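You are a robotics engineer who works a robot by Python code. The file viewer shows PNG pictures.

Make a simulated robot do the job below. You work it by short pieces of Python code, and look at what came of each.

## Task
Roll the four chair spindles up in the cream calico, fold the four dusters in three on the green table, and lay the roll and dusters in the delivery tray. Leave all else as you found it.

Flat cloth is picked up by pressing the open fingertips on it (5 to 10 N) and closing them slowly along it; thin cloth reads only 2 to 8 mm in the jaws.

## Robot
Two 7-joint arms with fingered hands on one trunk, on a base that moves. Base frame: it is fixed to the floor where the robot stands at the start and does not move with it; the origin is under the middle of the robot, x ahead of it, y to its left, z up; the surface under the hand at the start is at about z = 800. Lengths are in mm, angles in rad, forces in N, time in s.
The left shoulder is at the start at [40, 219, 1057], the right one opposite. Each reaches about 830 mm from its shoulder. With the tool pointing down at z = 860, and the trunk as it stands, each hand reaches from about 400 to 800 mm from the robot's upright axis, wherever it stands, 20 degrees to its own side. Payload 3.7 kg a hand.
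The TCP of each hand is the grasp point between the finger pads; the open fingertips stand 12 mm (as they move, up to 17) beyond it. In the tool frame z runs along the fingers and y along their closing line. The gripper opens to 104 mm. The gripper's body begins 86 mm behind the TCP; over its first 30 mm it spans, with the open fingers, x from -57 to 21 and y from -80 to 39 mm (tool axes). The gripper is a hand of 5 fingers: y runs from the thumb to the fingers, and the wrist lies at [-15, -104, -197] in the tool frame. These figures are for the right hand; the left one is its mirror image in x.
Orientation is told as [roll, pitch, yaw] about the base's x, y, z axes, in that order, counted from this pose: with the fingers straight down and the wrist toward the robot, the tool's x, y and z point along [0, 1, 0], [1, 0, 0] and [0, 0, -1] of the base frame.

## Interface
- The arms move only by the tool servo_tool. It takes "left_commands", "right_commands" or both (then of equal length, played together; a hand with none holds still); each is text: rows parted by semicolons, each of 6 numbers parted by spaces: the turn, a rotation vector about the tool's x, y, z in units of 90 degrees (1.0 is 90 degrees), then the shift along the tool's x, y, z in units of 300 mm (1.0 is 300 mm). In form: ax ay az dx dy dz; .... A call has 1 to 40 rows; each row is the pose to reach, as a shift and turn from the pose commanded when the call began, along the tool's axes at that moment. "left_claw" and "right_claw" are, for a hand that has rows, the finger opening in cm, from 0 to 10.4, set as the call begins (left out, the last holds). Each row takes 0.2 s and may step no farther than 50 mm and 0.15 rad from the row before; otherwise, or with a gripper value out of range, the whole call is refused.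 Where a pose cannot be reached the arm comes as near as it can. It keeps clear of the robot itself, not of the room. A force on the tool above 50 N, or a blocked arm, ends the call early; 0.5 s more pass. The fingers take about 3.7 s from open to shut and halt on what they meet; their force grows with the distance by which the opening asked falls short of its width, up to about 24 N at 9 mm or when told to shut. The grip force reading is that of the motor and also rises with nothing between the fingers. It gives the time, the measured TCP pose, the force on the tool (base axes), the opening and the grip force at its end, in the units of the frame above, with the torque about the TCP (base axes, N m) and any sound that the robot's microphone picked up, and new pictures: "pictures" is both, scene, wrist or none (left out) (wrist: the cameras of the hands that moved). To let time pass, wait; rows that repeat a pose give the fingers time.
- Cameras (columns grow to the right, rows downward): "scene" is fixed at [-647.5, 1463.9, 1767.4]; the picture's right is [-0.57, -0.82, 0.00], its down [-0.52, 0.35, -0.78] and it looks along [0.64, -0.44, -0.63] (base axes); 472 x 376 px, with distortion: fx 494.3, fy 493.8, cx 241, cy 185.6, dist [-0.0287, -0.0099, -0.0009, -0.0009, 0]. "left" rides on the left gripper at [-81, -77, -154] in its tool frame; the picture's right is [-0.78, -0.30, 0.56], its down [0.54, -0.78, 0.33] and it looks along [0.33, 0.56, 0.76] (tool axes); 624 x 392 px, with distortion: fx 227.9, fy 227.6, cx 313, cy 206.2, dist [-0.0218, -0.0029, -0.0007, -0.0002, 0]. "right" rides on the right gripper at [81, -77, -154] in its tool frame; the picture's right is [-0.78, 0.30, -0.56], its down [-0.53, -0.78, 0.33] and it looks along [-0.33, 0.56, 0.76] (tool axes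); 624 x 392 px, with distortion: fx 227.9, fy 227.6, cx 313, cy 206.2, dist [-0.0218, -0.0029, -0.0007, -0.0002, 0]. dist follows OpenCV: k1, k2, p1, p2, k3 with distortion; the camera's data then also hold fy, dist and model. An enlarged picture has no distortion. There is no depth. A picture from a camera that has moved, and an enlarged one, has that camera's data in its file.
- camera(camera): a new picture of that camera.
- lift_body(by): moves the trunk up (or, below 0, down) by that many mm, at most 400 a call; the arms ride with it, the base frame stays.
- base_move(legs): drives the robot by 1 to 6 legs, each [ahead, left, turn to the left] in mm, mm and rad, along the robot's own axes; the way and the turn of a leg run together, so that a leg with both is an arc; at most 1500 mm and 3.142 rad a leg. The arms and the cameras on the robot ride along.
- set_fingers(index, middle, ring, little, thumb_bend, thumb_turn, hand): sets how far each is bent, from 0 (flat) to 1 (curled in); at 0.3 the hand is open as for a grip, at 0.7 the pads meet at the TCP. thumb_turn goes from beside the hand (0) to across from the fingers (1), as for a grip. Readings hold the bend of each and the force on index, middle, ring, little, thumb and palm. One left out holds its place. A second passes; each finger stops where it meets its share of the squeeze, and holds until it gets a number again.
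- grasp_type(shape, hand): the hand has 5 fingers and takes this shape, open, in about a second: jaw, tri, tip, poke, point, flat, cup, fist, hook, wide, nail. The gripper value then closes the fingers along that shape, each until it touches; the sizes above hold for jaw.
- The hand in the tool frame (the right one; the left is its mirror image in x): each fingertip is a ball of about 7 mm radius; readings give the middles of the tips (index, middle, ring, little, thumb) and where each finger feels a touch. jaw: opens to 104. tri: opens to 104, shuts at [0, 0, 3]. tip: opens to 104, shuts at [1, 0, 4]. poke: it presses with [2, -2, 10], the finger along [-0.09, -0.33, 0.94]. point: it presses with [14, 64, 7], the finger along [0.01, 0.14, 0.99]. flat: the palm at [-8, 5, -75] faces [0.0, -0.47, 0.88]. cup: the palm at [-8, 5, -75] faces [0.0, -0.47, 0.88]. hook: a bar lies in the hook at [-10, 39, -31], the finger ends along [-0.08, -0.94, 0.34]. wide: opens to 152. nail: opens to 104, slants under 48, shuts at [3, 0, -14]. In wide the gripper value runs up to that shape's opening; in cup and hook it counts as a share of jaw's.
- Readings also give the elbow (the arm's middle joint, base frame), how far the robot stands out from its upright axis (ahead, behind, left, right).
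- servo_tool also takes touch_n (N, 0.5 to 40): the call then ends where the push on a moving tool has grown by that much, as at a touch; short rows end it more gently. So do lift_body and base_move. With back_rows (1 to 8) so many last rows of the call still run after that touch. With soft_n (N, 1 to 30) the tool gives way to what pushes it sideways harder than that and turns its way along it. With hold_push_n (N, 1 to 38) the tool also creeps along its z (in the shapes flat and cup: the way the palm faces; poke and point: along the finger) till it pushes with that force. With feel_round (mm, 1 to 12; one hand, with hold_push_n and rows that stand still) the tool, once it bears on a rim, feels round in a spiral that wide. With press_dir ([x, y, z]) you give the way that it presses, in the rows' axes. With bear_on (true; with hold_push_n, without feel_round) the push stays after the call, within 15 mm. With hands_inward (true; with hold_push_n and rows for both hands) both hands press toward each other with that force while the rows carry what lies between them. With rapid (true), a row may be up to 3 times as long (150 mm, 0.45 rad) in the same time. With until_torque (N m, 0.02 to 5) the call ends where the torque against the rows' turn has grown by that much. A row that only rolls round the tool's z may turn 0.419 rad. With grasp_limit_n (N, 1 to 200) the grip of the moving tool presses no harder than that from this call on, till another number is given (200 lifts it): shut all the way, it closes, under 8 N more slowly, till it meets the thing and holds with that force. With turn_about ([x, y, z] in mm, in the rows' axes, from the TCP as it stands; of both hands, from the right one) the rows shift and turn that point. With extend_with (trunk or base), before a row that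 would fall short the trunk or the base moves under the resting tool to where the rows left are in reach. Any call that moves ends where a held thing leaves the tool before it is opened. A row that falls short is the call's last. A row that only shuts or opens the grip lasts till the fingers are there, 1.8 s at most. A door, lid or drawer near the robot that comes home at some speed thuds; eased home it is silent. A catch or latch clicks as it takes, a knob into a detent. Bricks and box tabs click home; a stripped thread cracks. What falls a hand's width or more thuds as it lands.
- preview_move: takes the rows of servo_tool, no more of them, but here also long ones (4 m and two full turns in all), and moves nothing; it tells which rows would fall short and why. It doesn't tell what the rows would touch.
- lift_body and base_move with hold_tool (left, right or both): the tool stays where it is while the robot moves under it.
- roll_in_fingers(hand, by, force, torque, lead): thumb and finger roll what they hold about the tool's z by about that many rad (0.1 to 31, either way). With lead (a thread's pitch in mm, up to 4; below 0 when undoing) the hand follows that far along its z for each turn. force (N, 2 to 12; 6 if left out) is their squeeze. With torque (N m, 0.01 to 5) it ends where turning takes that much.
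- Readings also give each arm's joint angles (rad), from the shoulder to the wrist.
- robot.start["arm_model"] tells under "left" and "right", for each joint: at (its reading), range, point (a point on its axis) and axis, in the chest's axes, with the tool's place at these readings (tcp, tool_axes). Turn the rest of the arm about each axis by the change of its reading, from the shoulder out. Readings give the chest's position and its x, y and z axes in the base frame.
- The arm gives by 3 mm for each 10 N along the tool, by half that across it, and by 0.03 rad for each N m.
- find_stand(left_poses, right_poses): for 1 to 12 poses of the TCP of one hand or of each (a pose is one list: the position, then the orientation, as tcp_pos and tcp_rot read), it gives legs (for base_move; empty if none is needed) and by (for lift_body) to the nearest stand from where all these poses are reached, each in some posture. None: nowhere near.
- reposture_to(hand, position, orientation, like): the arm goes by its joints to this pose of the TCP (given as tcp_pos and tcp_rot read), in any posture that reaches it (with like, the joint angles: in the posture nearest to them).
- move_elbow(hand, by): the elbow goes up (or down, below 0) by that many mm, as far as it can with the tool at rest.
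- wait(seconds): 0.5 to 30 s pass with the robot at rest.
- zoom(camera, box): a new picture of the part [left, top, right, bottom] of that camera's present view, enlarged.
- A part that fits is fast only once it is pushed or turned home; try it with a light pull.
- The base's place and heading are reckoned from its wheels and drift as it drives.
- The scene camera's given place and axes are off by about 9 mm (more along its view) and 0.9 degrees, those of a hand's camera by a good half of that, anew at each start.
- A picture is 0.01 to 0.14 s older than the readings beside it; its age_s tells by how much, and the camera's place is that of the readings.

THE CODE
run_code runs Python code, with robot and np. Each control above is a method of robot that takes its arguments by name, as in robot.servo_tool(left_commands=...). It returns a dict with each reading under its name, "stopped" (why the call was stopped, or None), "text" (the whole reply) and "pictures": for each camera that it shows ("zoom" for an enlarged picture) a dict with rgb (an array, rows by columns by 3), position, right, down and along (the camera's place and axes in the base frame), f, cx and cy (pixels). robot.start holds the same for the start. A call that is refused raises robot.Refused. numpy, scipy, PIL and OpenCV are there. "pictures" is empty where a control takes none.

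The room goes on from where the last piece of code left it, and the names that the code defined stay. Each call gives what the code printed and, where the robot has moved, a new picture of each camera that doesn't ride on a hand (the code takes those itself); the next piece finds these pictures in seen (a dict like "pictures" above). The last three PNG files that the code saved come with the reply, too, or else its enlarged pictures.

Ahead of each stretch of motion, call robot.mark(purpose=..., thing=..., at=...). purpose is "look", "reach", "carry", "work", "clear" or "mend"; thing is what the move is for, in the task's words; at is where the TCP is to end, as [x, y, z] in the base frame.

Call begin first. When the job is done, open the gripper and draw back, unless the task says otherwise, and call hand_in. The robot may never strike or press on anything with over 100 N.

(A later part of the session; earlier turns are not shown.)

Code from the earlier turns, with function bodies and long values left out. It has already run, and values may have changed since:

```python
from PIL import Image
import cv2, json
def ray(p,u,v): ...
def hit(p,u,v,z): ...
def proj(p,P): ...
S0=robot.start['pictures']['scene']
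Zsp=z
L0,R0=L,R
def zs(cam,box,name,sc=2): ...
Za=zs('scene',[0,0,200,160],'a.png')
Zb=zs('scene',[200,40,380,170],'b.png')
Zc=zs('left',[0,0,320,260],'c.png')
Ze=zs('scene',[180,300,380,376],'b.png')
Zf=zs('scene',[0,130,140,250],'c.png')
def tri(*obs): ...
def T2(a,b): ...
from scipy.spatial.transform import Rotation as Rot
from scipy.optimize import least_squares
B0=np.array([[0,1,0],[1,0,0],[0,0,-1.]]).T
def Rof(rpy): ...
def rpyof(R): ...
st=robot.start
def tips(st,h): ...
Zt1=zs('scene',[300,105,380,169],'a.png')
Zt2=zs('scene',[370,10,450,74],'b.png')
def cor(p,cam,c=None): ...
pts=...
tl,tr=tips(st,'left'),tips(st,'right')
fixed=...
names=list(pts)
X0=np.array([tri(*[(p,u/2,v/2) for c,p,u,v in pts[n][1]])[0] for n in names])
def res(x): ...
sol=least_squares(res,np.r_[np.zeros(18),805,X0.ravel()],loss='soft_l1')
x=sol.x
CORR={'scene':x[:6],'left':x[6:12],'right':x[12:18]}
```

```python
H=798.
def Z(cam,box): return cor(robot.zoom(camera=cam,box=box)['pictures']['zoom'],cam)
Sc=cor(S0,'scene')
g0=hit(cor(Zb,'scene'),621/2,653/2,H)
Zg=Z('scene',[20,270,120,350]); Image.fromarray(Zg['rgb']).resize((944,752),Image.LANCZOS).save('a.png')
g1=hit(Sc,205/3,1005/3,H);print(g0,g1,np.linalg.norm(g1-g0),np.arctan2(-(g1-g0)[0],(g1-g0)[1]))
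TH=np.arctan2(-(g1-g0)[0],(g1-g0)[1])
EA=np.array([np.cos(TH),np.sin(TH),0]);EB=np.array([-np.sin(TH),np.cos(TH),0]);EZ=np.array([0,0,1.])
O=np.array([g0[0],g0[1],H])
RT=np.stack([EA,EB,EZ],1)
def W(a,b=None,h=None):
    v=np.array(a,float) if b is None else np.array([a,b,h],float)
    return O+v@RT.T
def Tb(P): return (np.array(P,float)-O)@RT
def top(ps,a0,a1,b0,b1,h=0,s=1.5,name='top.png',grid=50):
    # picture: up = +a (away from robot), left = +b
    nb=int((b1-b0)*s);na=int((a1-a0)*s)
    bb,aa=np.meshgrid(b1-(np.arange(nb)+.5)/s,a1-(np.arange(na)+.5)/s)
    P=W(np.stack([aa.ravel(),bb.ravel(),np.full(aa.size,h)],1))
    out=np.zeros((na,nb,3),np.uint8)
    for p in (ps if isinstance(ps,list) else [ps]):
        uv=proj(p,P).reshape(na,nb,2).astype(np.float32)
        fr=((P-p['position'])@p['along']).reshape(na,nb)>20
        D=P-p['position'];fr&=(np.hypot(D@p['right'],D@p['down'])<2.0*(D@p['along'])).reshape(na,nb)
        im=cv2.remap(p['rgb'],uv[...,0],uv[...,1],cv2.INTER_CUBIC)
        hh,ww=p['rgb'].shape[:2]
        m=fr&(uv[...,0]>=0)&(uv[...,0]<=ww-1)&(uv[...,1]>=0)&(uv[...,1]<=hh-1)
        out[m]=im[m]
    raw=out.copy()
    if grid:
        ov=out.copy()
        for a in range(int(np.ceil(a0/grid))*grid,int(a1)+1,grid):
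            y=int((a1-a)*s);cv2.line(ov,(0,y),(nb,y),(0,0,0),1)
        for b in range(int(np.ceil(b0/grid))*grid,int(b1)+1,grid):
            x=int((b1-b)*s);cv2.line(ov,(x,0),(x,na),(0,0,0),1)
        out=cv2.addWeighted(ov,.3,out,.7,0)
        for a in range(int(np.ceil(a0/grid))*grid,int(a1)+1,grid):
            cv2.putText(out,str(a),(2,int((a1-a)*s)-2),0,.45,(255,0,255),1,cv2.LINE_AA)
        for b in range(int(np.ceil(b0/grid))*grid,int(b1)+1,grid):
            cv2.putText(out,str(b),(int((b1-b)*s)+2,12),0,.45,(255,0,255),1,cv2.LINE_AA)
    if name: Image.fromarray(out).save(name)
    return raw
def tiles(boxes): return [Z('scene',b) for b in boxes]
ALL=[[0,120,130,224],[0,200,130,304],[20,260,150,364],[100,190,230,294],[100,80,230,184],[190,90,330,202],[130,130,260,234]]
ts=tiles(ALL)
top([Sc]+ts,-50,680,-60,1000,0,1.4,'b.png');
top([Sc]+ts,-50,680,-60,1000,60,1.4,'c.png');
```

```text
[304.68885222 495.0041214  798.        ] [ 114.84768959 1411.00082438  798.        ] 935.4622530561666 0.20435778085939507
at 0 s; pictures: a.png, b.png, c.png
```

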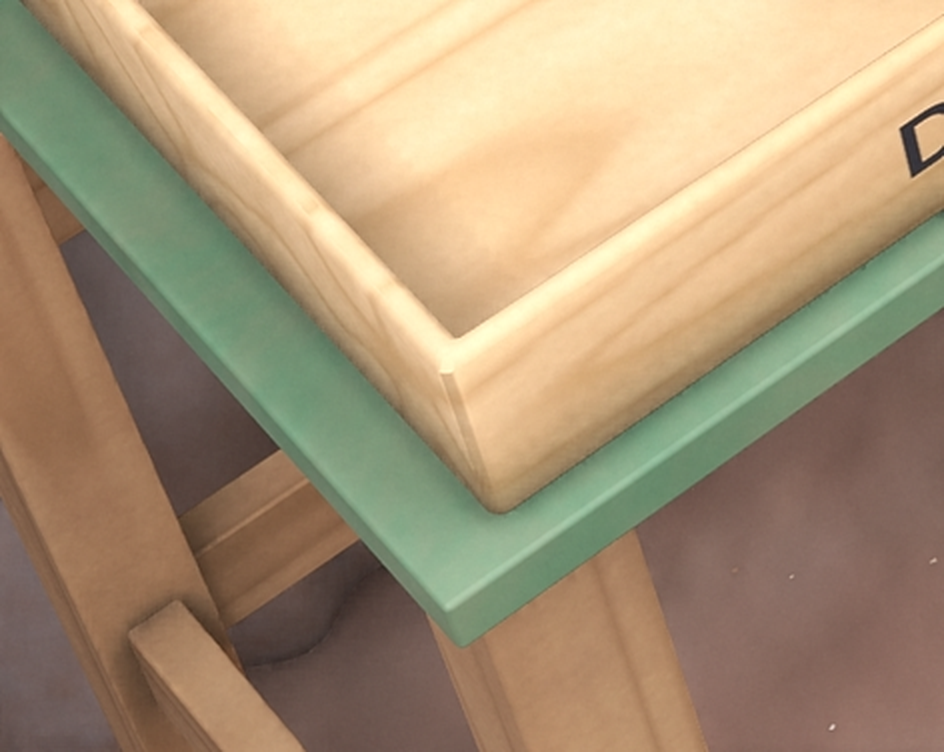

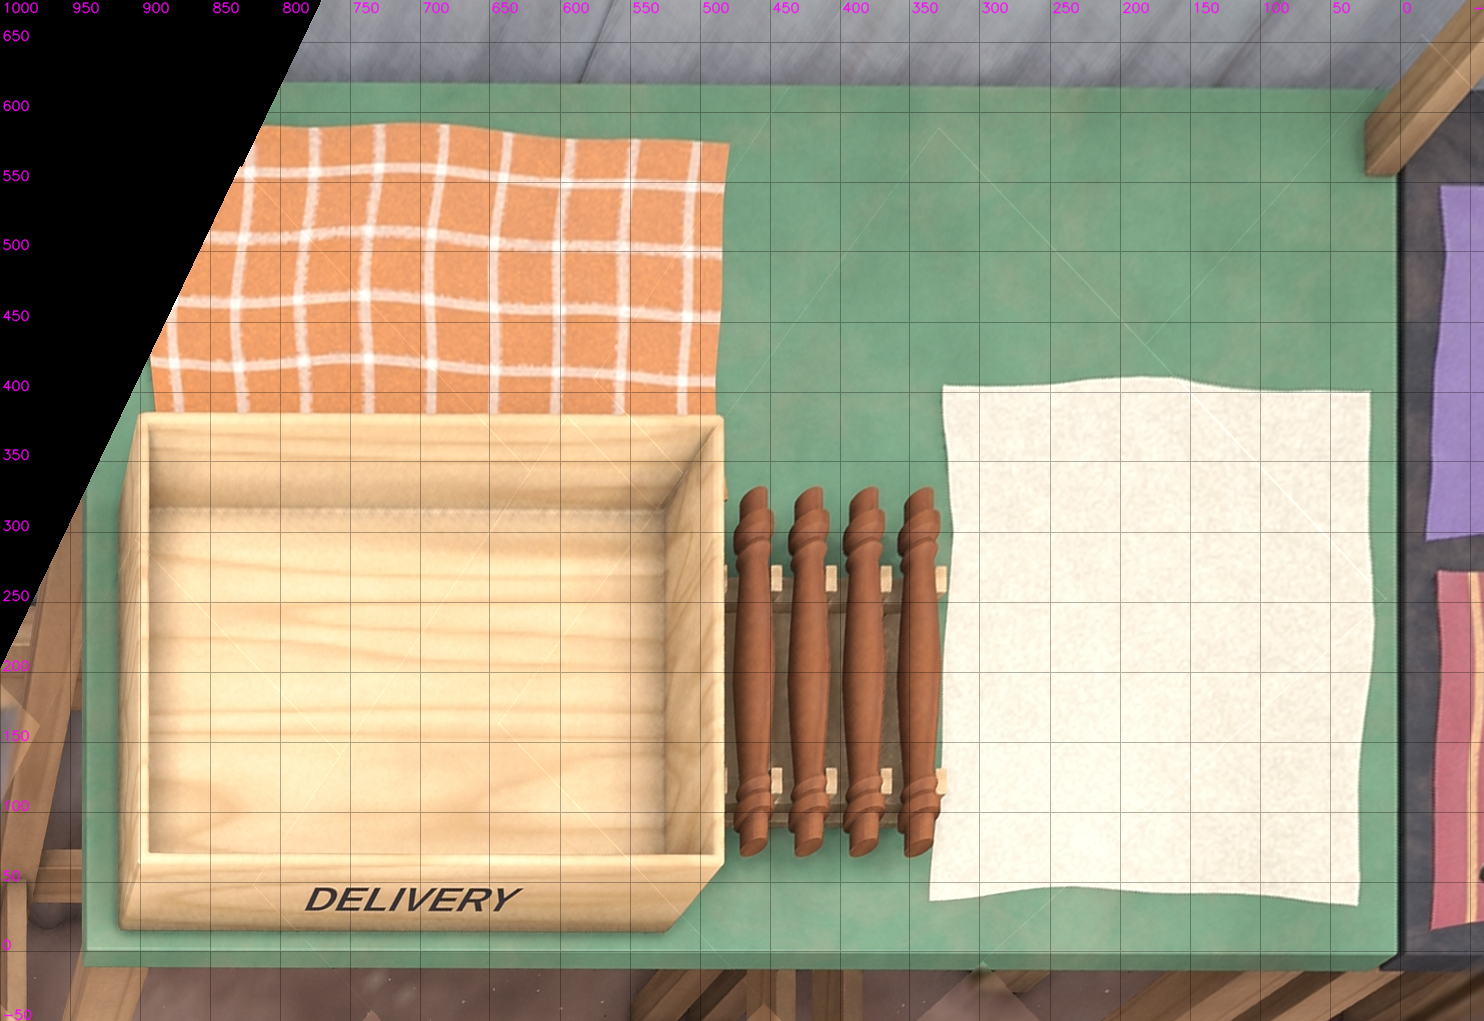

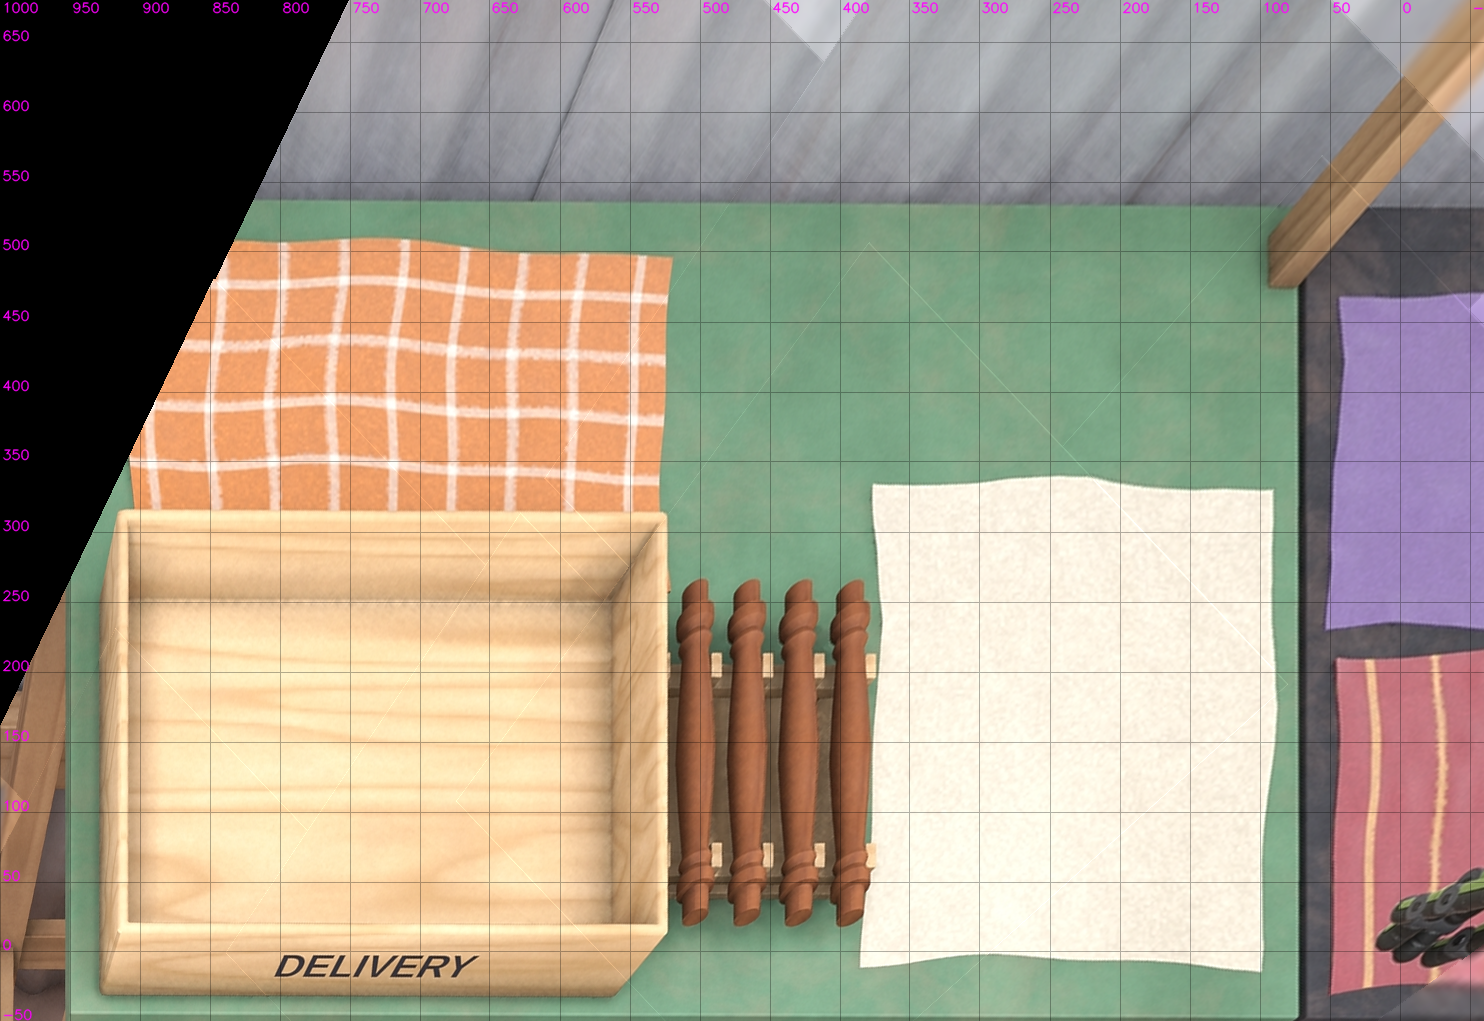

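```python
import time
Zec=cor(Ze,'scene');L0c=cor(L0,'left');R0c=cor(R0,'right')
for n,p,u,v in [('off1',Zec,730,583),('off1b',Zec,780,593),('off2',Zec,684,673),('board',Zec,208,689),('legFR',Zec,507,434),('leg dark',Zec,558,385),('legBR',Zec,145,165),
  ('L off1 a',L0c,955,615),('L off1 b',L0c,1018,728),('L off1 c',L0c,990,722),('L off2 a',L0c,920,657),('L off2 b',L0c,847,717),('L legFL',L0c,598,714),('L orange',L0c,440,730),('L orange2',L0c,440,782)]:
    print(n,Tb(hit(p,u/2,v/2,0)).round())
for u,v in [(1125,850),(1160,720),(1250,672),(1200,940),(1330,1000)]:
    print('base rim',hit(Sc,u/3,v/3,250).round(),hit(Sc,u/3,v/3,150).round())
print(Tb([0,0,0]))
for n in ['yBL','yBR','bBL','bBR','rBR']: print(n,Tb(x[19:].reshape(-1,3)[names.index(n)]).round())
Zs=cor(Zsp,'scene')
for h in (15,25,35):
    print(h,[Tb(hit(Zs,u/2,v/2,H+h)).round()[:2].tolist() for u,v in [(852,437),(767,494),(680,552),(589,611)]])
Zq=Z('scene',[170,180,240,236]);Image.fromarray(Zq['rgb']).resize((1416,1128),Image.LANCZOS).save('a.png')
Zl=Z('left',[150,200,624,392]);Image.fromarray(Zl['rgb']).resize((1248,784),Image.LANCZOS).save('b.png')
Zr=Z('scene',[330,130,472,376]);Image.fromarray(Zr['rgb']).resize((944,752),Image.LANCZOS).save('c.png')
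```

```text
off1 [-218.   51. -798.]
off1b [-255.   29. -798.]
off2 [-240.  147. -798.]
board [  36.  430. -798.]
legFR [  18.   64. -798.]
leg dark [  19.  -11. -798.]
legBR [ 496.   64. -798.]
L off1 a [-211.   52. -798.]
L off1 b [-388.  106. -798.]
L off1 c [-362.  135. -798.]
L off2 a [-232.  153. -798.]
L off2 b [-244.  337. -798.]
L legFL [  47.  878. -798.]
L orange [ 305. 1482. -798.]
L orange2 [ 174. 1527. -798.]
base rim [ 90. 322. 250.] [138. 247. 150.]
base rim [227. 108. 250.] [285.  18. 150.]
base rim [219. -76. 250.] [ 276. -177.  150.]
base rim [-62. 351. 250.] [-24. 278. 150.]
base rim [-210.  290.  250.] [-182.  213.  150.]
[-398.80405731 -422.87078493 -798.        ]
yBL [569. 294. 270.]
yBR [560.  63. 275.]
bBL [563. 561. 263.]
bBR [565. 336. 279.]
rBR [561. 621. 270.]
15 [[61.0, 356.0], [61.0, 395.0], [61.0, 434.0], [62.0, 472.0]]
25 [[53.0, 364.0], [53.0, 403.0], [53.0, 441.0], [53.0, 479.0]]
35 [[44.0, 372.0], [44.0, 411.0], [44.0, 448.0], [45.0, 486.0]]
at 0 s; pictures: a.png, b.png, c.png
```

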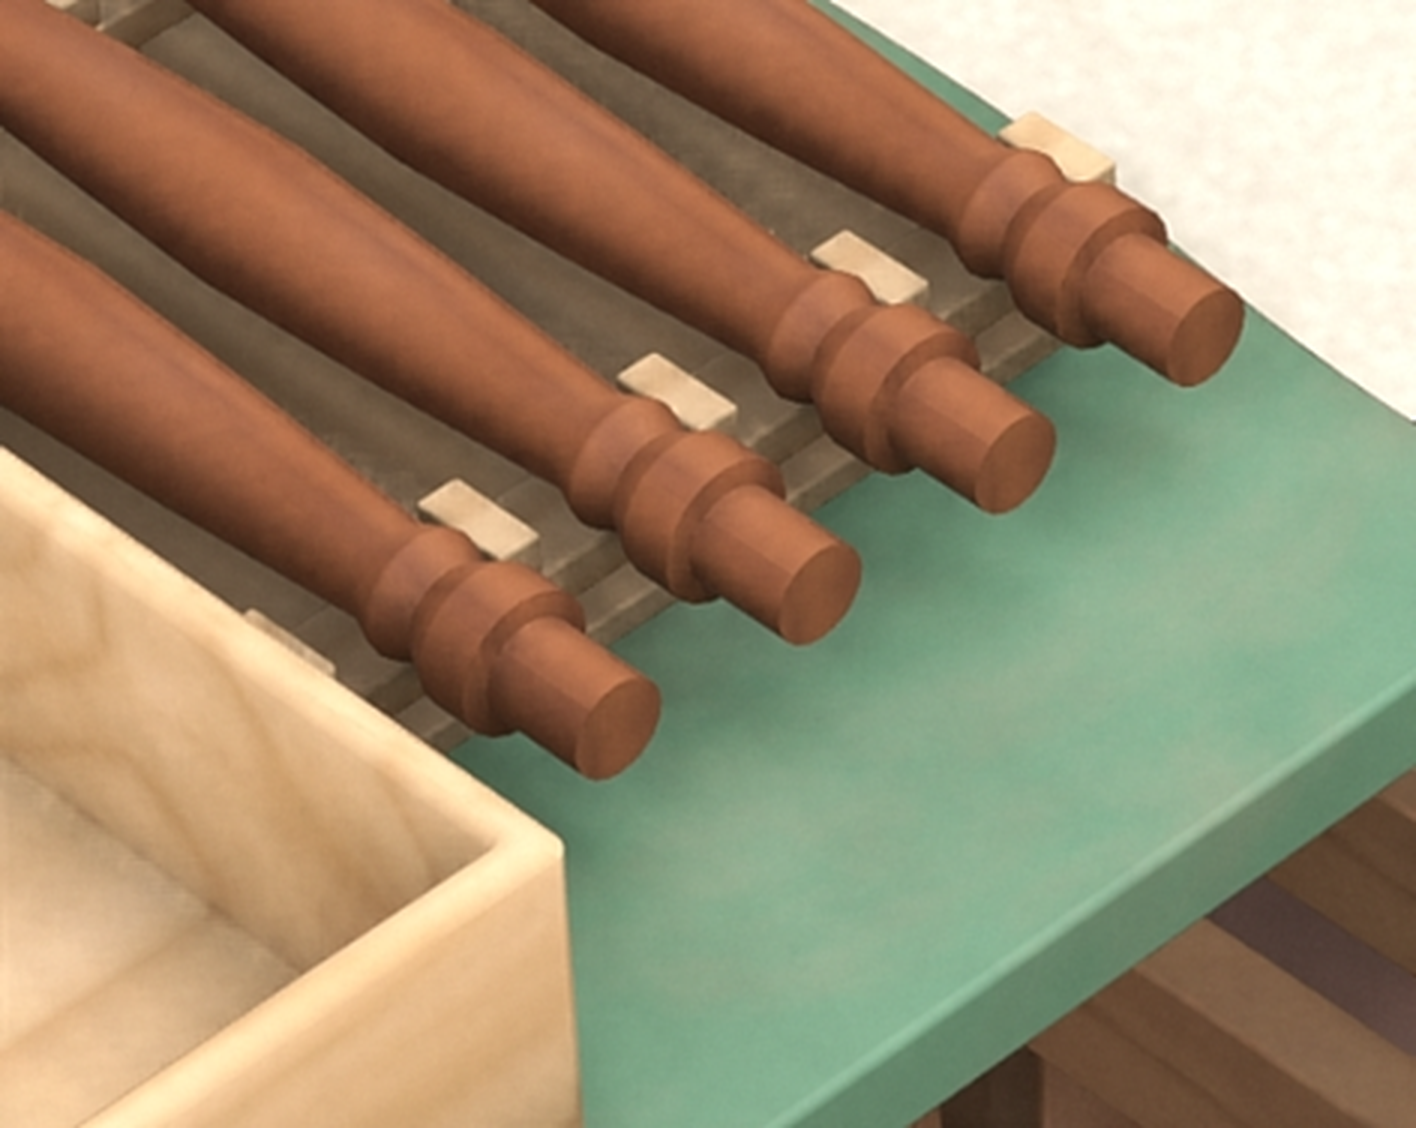

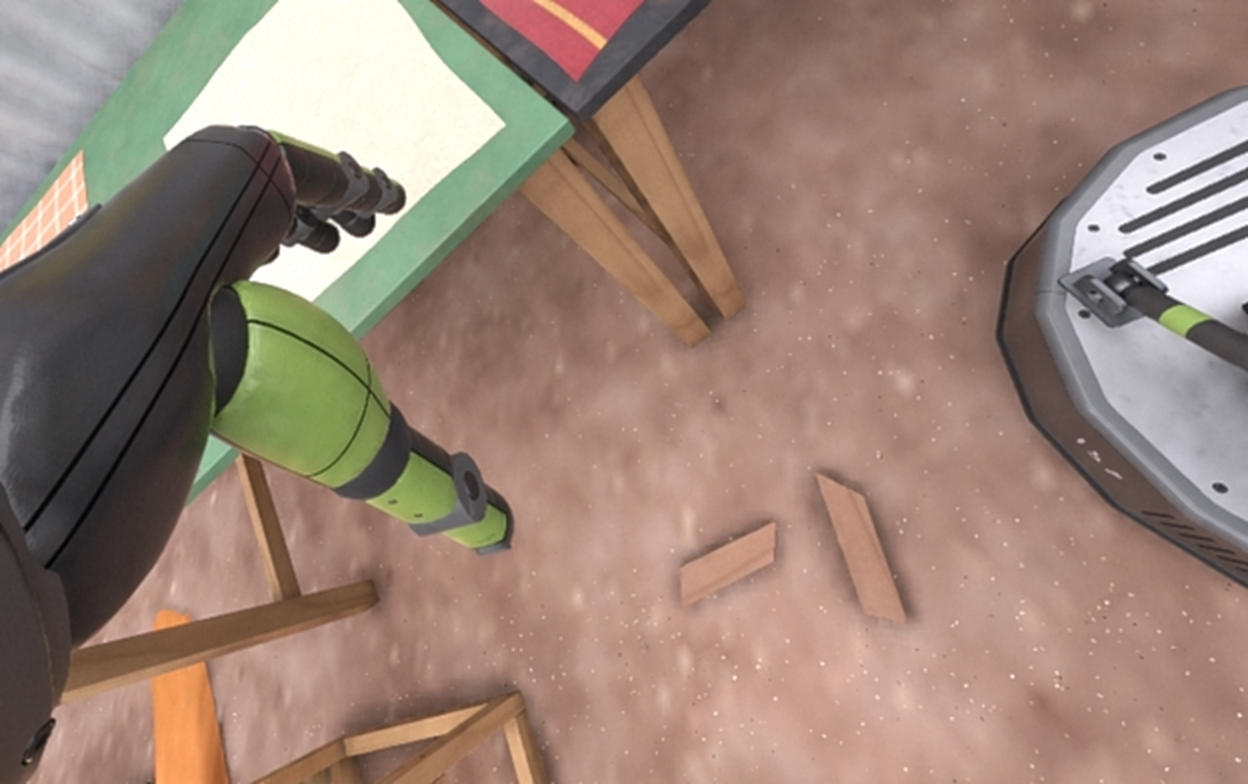

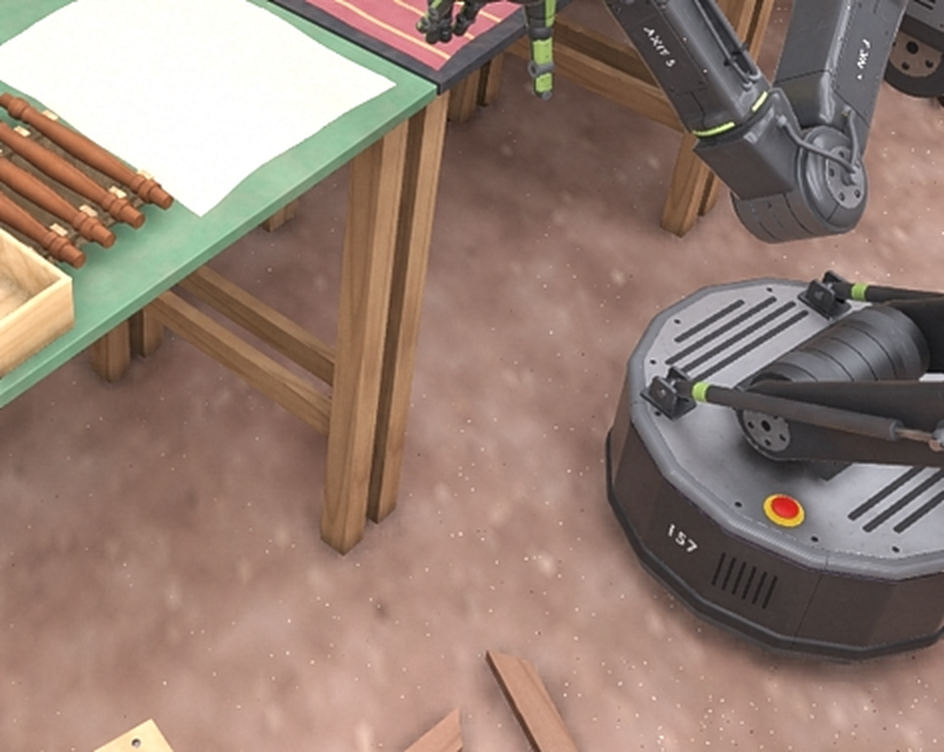

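```python
Xf,e=tri((Zec,208/2,689/2),(Zl,517/2,692/2));print(Tb(Xf).round(),Xf.round(),e)
for u,v in [(517,692),(345,740),(375,600),(530,780)]:
    print([Tb(hit(Zl,u/2,v/2,z)).round().tolist() for z in (0,450,700)])
Zl2=Z('left',[200,320,340,392]);Image.fromarray(Zl2['rgb']).resize((1248,784),Image.LANCZOS).save('b.png')
AM=robot.start['arm_model']
def fk(h,q,full=False):
    m=AM[h];R=np.eye(3);t=np.zeros(3);P=[];A=[]
    for i in range(7):
        p=R@np.array(m['point'][i])+t;ax=R@np.array(m['axis'][i]);ax/=np.linalg.norm(ax);P.append(p);A.append(ax)
        Ri=Rot.from_rotvec(ax*(q[i]-m['at'][i])).as_matrix()
        R=Ri@R;t=Ri@(t-p)+p
    tcp=R@np.array(m['tcp'])+t;Rt=R@np.array(m['tool_axes']).T
    return (tcp,Rt,np.array(P),np.array(A)) if full else (tcp,Rt)
def ik(h,p,R,q0,it=80,margin=0.08):
    rg=np.array(AM[h]['range']);q=np.array(q0,float)
    for k in range(it):
        t,Rt,P,A=fk(h,q,True)
        e=np.r_[(p-t)/300,Rot.from_matrix(R@Rt.T).as_rotvec()]
        if np.linalg.norm(e)<2e-4:break
        J=np.r_[np.cross(A,t-P).T/300,A.T]
        w=np.ones(7)
        for _ in range(3):
            Jw=J*w;dq=w*(Jw.T@np.linalg.solve(Jw@Jw.T+1e-3*np.eye(6),e))
            bad=((q+dq>rg[:,1]-margin)&(dq>0))|((q+dq<rg[:,0]+margin)&(dq<0))
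            if not (bad&(w>0.1)).any():break
            w[bad]=0.05
        dq*=min(1,0.3/max(1e-9,abs(dq).max()))
        q=np.clip(q+dq,rg[:,0]+margin,rg[:,1]-margin)
    t,Rt,P,A=fk(h,q,True)
    return q,np.linalg.norm(p-t),np.linalg.norm(Rot.from_matrix(R@Rt.T).as_rotvec()),P
for h in('left','right'):
    t,Rt,P,A=fk(h,AM[h]['at'],True);print(h,np.linalg.norm(P[3]-P[1]),np.linalg.norm(P[5]-P[3]),(Rt.T@(P[5]-t)).round(),(Rt.T@(P[6]-t)).round(),(Rt.T@A[6]).round(2))
```

```text
[-165.  534. -486.] [ 35. 984. 312.] [66.7, 66.7]
[[-225.0, 680.0, -798.0], [-223.0, 419.0, -348.0], [-222.0, 274.0, -98.0]]
[[-135.0, 1074.0, -798.0], [-170.0, 652.0, -348.0], [-189.0, 418.0, -98.0]]
[[29.0, 889.0, -798.0], [-73.0, 542.0, -348.0], [-129.0, 350.0, -98.0]]
[[-326.0, 729.0, -798.0], [-283.0, 448.0, -348.0], [-259.0, 292.0, -98.0]]
left 317.78742895212196 293.4562318302339 [  15. -104. -197.] [  15.  -71. -153.] [-0.  -0.6 -0.8]
right 317.8247473058069 293.4348990832549 [ -15. -104. -197.] [ -15.  -71. -153.] [-0.   0.6  0.8]
at 0 s; pictures: b.png
```

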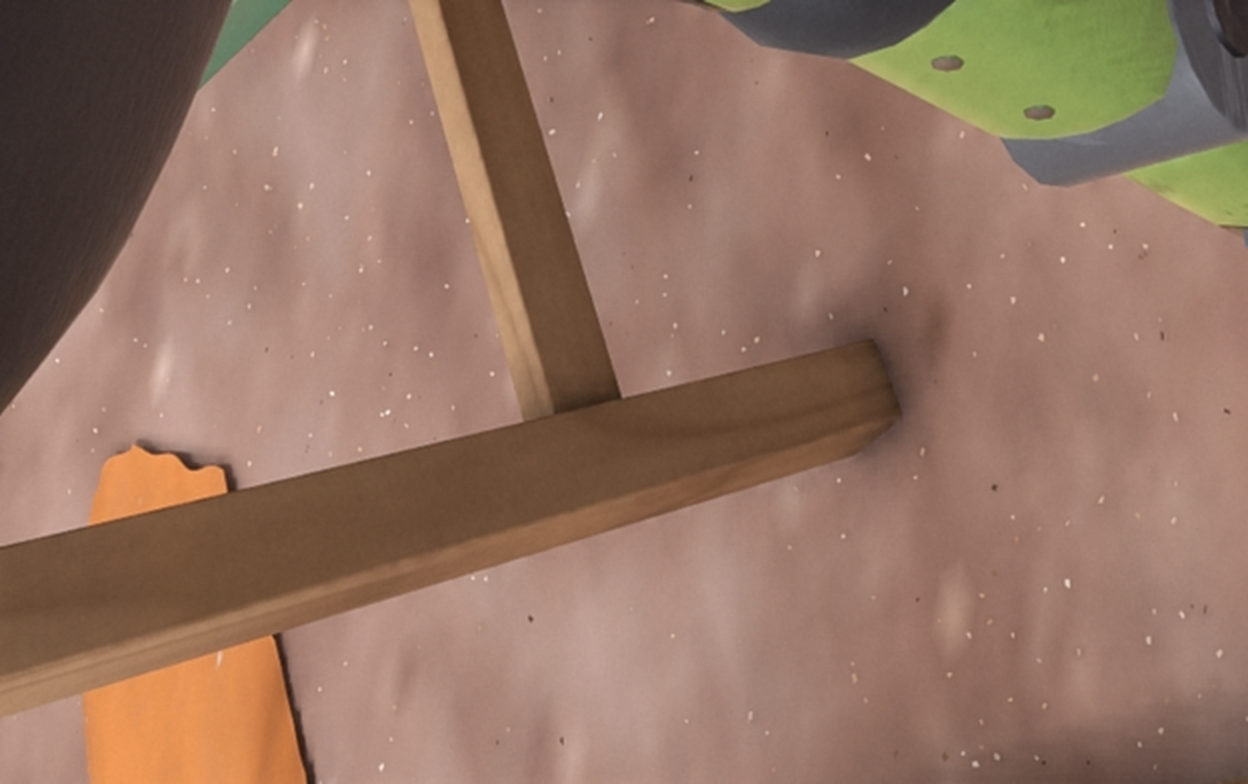

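```python
Zl2=Z('left',[230,350,380,392]);Image.fromarray(Zl2['rgb']).resize((1248,784),Image.LANCZOS).save('b.png')
Image.fromarray(L0['rgb'][300:,150:450]).resize((1200,368),Image.LANCZOS).save('c.png')
Zq=Z('scene',[190,345,260,376]);Image.fromarray(Zq['rgb']).resize((944,752),Image.LANCZOS).save('a.png')
for z in (0,200,300,400,450,500,600,700):print(z,Tb(hit(Zec,208/2,689/2,z)).round())
print(Tb(S0['position']).round())
```

```text
0 [  36.  430. -798.]
200 [ -50.  510. -598.]
300 [ -94.  550. -498.]
400 [-137.  589. -398.]
450 [-159.  609. -348.]
500 [-180.  629. -298.]
600 [-224.  669. -198.]
700 [-267.  709.  -98.]
[-736. 1142.  969.]
at 0 s; pictures: b.png, c.png, a.png
```

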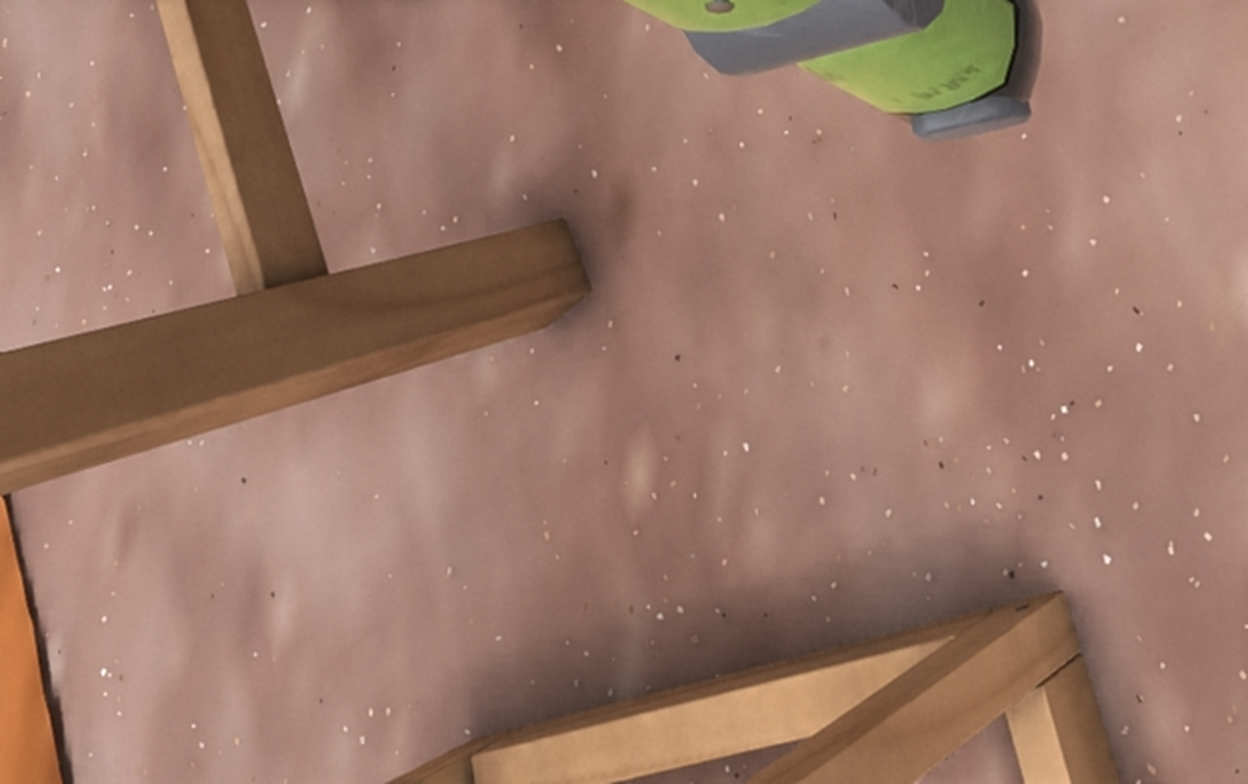

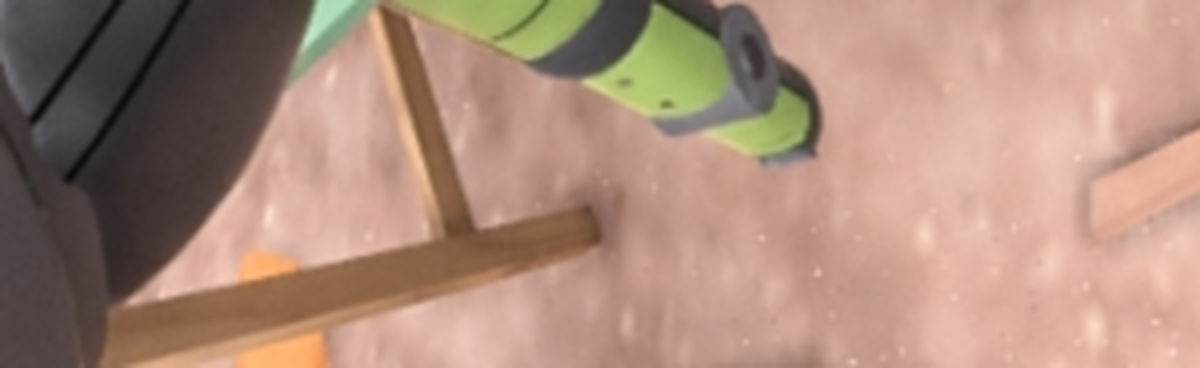

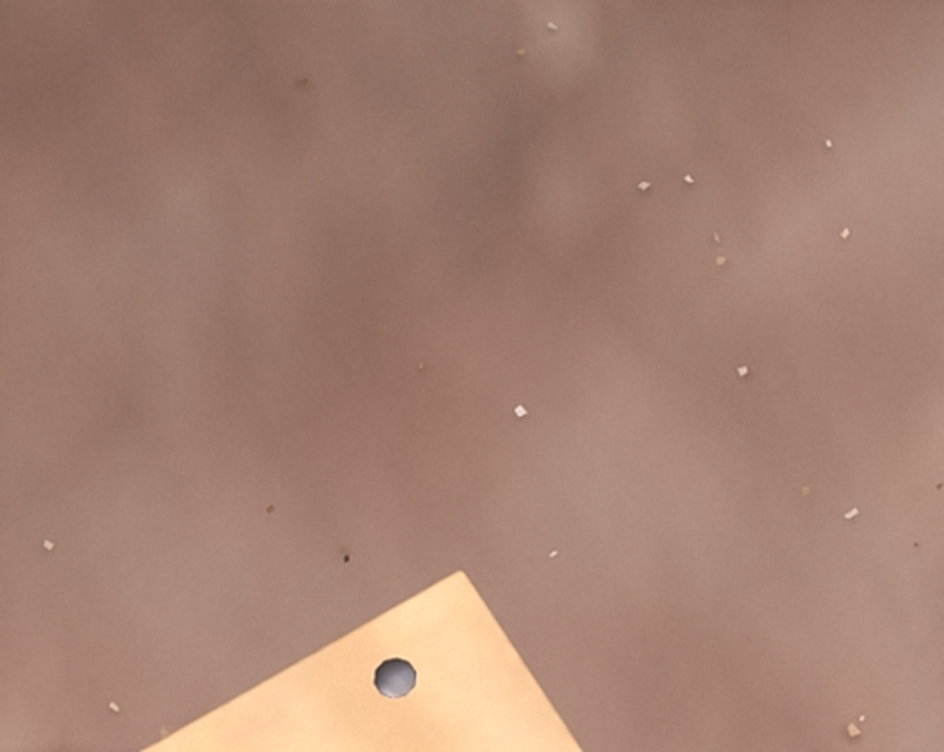

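```python
def Rt_(yaw=0,tilt=0,roll=0):
    # table-frame orientation (deg): tilt>0 points the fingers forward (wrist low), yaw>0 to the left
    return Rot.from_euler('ZYX',np.radians([yaw,-tilt,roll])).as_matrix()@B0
rng=np.random.default_rng(0)
def best(h,stand,p,R,n=14,show=True):
    a,b,hd,cz=stand;Rs=Rot.from_euler('z',np.radians(hd)).as_matrix()
    pc=Rs.T@(np.array(p,float)-[a,b,cz-H]);Rc=Rs.T@R
    rg=np.array(AM[h]['range']);out=[]
    for k in range(n):
        q0=rg.mean(1)+(rng.random(7)-.5)*(rg[:,1]-rg[:,0])*.7
        q,e1,e2,P=ik(h,pc,Rc,q0)
        if e1<2 and e2<.01: out.append((np.minimum(q-rg[:,0],rg[:,1]-q).min(),q,P[3]))
    out.sort(key=lambda t:-t[0])
    if show: print(h,p,'none' if not out else [(round(m,2),q.round(1).tolist(),e.round().tolist()) for m,q,e in out[:2]])
    return out
for stand in [(-380,230,0,1056),(-380,230,0,1160)]:
    print(stand)
    best('left',stand,[170,364,25],Rt_(-90));best('left',stand,[170,479,25],Rt_(-90));best('left',stand,[160,177,15],Rt_(0))
    best('left',stand,[55,282,10],Rt_(-10));best('right',stand,[55,72,10],Rt_(10))
    best('left',stand,[240,282,10],Rt_(-10,-40));best('right',stand,[240,72,10],Rt_(10,-40))
    best('left',stand,[380,262,25],Rt_(-10,-40));best('right',stand,[380,92,25],Rt_(10,-40))
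    best('left',stand,[200,262,25],Rt_(-10,40));best('right',stand,[200,92,25],Rt_(10,40))
```

```text
(-380, 230, 0, 1056)
left [170, 364, 25] [(np.float64(0.55), [1.2, 0.5, -1.0, 1.2, 1.7, -1.5, -1.0], [306.0, 365.0, -91.0]), (np.float64(0.43), [1.1, 0.5, -0.8, 1.2, 1.5, -1.6, -1.0], [305.0, 346.0, -119.0])]
left [170, 479, 25] [(np.float64(0.67), [1.5, 0.8, -1.5, 1.1, -1.0, 1.3, 1.8], [281.0, 424.0, -19.0]), (np.float64(0.58), [1.7, 0.7, -2.0, 1.1, -0.7, 1.2, 1.7], [286.0, 417.0, 27.0])]
left [160, 177, 15] [(np.float64(0.54), [1.4, 0.1, -1.5, 1.5, 0.8, -1.5, 1.4], [353.0, 244.0, -53.0]), (np.float64(0.47), [1.3, 0.1, -1.4, 1.5, 0.7, -1.5, 1.3], [347.0, 240.0, -81.0])]
left [55, 282, 10] [(np.float64(0.37), [1.1, 0.6, -1.3, 2.1, 0.7, -1.6, 1.2], [295.0, 369.0, -112.0]), (np.float64(0.37), [1.5, 0.6, -1.7, 2.1, 0.8, -1.4, 1.5], [315.0, 376.0, -18.0])]
right [55, 72, 10] [(np.float64(0.26), [1.2, 0.9, -1.3, 2.2, 0.8, -1.4, 1.1], [230.0, -464.0, -79.0]), (np.float64(0.26), [1.0, 0.9, -1.1, 2.2, 0.7, -1.5, 1.0], [225.0, -457.0, -106.0])]
left [240, 282, 10] none
right [240, 72, 10] none
left [380, 262, 25] none
right [380, 92, 25] none
left [200, 262, 25] [(np.float64(0.64), [0.7, 0.4, -1.0, 1.9, -0.3, -1.0, 1.0], [232.0, 324.0, -229.0]), (np.float64(0.64), [0.7, 0.4, -1.1, 1.9, -0.3, -1.1, 1.1], [246.0, 337.0, -209.0])]
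right [200, 92, 25] [(np.float64(0.54), [0.9, 0.8, -1.3, 2.0, -0.2, -0.9, 1.4], [230.0, -441.0, -131.0]), (np.float64(0.54), [0.4, 0.5, -0.6, 2.0, -0.1, -0.9, 0.7], [170.0, -369.0, -250.0])]
(-380, 230, 0, 1160)
left [170, 364, 25] [(np.float64(0.93), [1.3, 0.6, -1.6, 1.1, -1.1, 1.1, 1.9], [310.0, 368.0, -73.0]), (np.float64(0.64), [1.0, 0.5, -0.9, 1.1, -1.6, 1.4, 2.0], [291.0, 344.0, -146.0])]
left [170, 479, 25] [(np.float64(0.77), [1.3, 0.7, -1.5, 1.0, -1.0, 1.2, 1.6], [284.0, 407.0, -73.0]), (np.float64(0.71), [1.2, 0.7, -1.3, 1.0, -1.2, 1.3, 1.7], [281.0, 404.0, -89.0])]
left [160, 177, 15] [(np.float64(0.52), [1.2, 0.1, -1.5, 1.4, 0.6, -1.3, 1.4], [334.0, 236.0, -118.0]), (np.float64(0.39), [0.8, -0.0, -1.0, 1.4, 0.1, -1.5, 1.0], [273.0, 197.0, -215.0])]
left [55, 282, 10] [(np.float64(0.49), [0.7, 0.5, -1.1, 2.0, 0.3, -1.5, 1.0], [230.0, 352.0, -215.0]), (np.float64(0.49), [1.1, 0.6, -1.5, 2.0, 0.4, -1.4, 1.4], [282.0, 373.0, -135.0])]
right [55, 72, 10] [(np.float64(0.39), [1.2, 0.9, -1.7, 2.1, 0.5, -1.1, 1.3], [239.0, -457.0, -77.0]), (np.float64(0.39), [0.6, 0.8, -1.0, 2.1, 0.4, -1.3, 0.9], [180.0, -439.0, -185.0])]
left [240, 282, 10] none
right [240, 72, 10] none
left [380, 262, 25] none
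right [380, 92, 25] none
left [200, 262, 25] [(np.float64(0.81), [0.6, 0.4, -1.1, 1.6, -0.6, -0.9, 1.4], [216.0, 326.0, -240.0]), (np.float64(0.48), [0.2, 0.1, -0.5, 1.6, -0.5, -0.6, 0.7], [132.0, 232.0, -303.0])]
right [200, 92, 25] [(np.float64(0.77), [0.9, 0.8, -1.6, 1.7, -0.5, -0.9, 1.8], [239.0, -423.0, -146.0]), (np.float64(0.77), [0.5, 0.7, -1.0, 1.7, -0.5, -0.7, 1.4], [184.0, -405.0, -217.0])]
at 0 s; pictures: none, as the robot has not moved
```

```python
ST=dict(robot.start)
def upd(r):
    ST.update({k:v for k,v in r.items() if k!='pictures'});return r
def base_pose():
    x,y,hd=ST['robot x, y, heading'];p=Tb([x,y,H]);return p[0],p[1],np.degrees(hd-TH)
def leg_to(a,b,hd=0,frm=None):
    x,y,h0=ST['robot x, y, heading'] if frm is None else frm
    P=W(a,b,0);th=TH+np.radians(hd)-h0
    d=Rot.from_euler('z',-h0).as_matrix()[:2,:2]@(P[:2]-[x,y])
    if abs(th)>1e-4:
        V=np.array([[np.sin(th),-(1-np.cos(th))],[1-np.cos(th),np.sin(th)]])/th;d=np.linalg.solve(V,d)
    return [float(d[0]),float(d[1]),float(th)]
def pose(h):
    return Tb(ST[h+'_tcp_pos']),RT.T@Rof(ST[h+'_tcp_rot'])
def ang(R):
    e=np.degrees(Rot.from_matrix(R@B0.T).as_euler('ZYX'));return np.array([e[0],-e[1],e[2]])
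def rep(hs=('left','right')):
    print('t',ST['t'],'stopped',ST['stopped'],'base',np.round(base_pose(),1),'chest',ST['chest position'][2])
    for h in hs:
        p,R=pose(h)
        print(' ',h,p.round(1),ang(R).round(1),'F',(np.array(ST[h+'_force'])@RT).round(1),'w',ST[h+'_gripper_width'],'gf',ST[h+'_gripper_force'],'ff',ST[h+'_finger forces'],'q',np.round(ST[h+'_joint angles'],2))
def mark(purpose,thing,p): robot.mark(purpose=purpose,thing=thing,at=[float(v) for v in W(np.array(p,float))])
mark('reach','chair spindle',[170,364,25])
lg=leg_to(-360,230);print(lg)
r=upd(robot.base_move(legs=[lg]));print(r['text']);rep()
```

```text
[-30.344233140720668, 657.5691168008168, 0.20035778085939507]
t: 6.6
left_tcp_pos: [80.9, 883.8, 948.7]
left_tcp_rot: [-0.005, -0.007, 0.089]
left_force: [0.1, 0.1, 0.2]
left_moment: [-0.01, 0.04, 0.0]
left_gripper_width: 103.5
left_gripper_force: 0.0
left_shape: jaw
left_bend: [0.3, 0.3, 0.3, 0.3, 0.3, 0.97]
left_finger forces: [0.0, 0.0, 0.0, 0.1, 0.0, 0.0]
left_fingertips: [[-5.8, 57.8, 3.4], [11.0, 59.3, 4.6], [27.9, 60.3, -0.6], [42.9, 56.8, -18.7], [0.2, -58.3, 1.9]]
left_joint angles: [-0.874, 0.843, 1.777, 1.95, 1.634, -1.805, -0.34]
left_elbow: [-179.9, 758.9, 934.1]
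right_tcp_pos: [394.6, 355.4, 1005.7]
right_tcp_rot: [0.002, 0.007, 0.08]
right_force: [-0.1, 0.1, -0.3]
right_moment: [0.0, -0.03, -0.01]
right_gripper_width: 103.7
right_gripper_force: 0.0
right_shape: jaw
right_bend: [0.3, 0.3, 0.3, 0.3, 0.3, 0.97]
right_finger forces: [0.0, 0.0, 0.0, 0.0, 0.1, 0.0]
right_fingertips: [[5.9, 58.5, 2.4], [-11.1, 59.2, 3.9], [-27.8, 59.2, 0.8], [-43.6, 57.5, -18.2], [0.9, -58.7, 1.9]]
right_joint angles: [2.028, 0.3, -1.546, 1.909, -1.745, 1.602, -1.531]
right_elbow: [314.0, 36.9, 1194.1]
trunk travel left (down, up): [-294.0, 177.0]
robot x, y, heading: [-25.1, 301.0, 0.088]
stands out: [500.0, 400.0, 630.0, 340.0]
chest position: [-27.4, 304.2, 1056.5]
chest axes: [[0.9963, 0.0861, 0.0004], [-0.0861, 0.9963, -0.0021], [-0.0006, 0.0021, 1.0]]
stops so far: 1
stopped in leg 1: the robot was blocked (the scanner: something stands in the base's way); the commanded pose is now the measured one
t 6.6 stopped stopped in leg 1: the robot was blocked (the scanner: something stands in the base's way); the commanded pose is now the measured one base [-362.3 -123.    -6.7] chest 1056.5
  left [-140.2  426.1  150.7] [-6.6  0.4 -0.3] F [0.1 0.1 0.2] w 103.5 gf 0.0 ff [0.0, 0.0, 0.0, 0.1, 0.0, 0.0] q [-0.87  0.84  1.78  1.95  1.63 -1.8  -0.34]
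  right [  59.7 -154.9  207.7] [-7.1 -0.4  0.1] F [-0.1  0.1 -0.3] w 103.7 gf 0.0 ff [0.0, 0.0, 0.0, 0.0, 0.1, 0.0] q [ 2.03  0.3  -1.55  1.91 -1.74  1.6  -1.53]
at 7 s; pictures: scene
```

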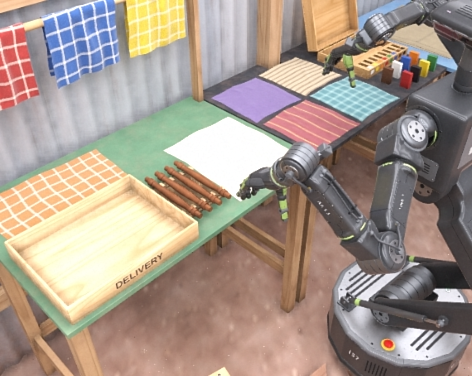

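```python
z=Z('scene',[250,240,420,376]);Image.fromarray(z['rgb']).resize((1180,940),Image.LANCZOS).save('a.png')
L=cor(robot.camera(camera='left')['pictures']['left'],'left');R=cor(robot.camera(camera='right')['pictures']['right'],'right')
Image.fromarray(L['rgb']).resize((1248,784),Image.LANCZOS).save('l.png')
top([L],-900,200,-500,1300,-798,0.7,'b.png',100);L1=L
```

```text
at 7 s; pictures: a.png, l.png, b.png
```

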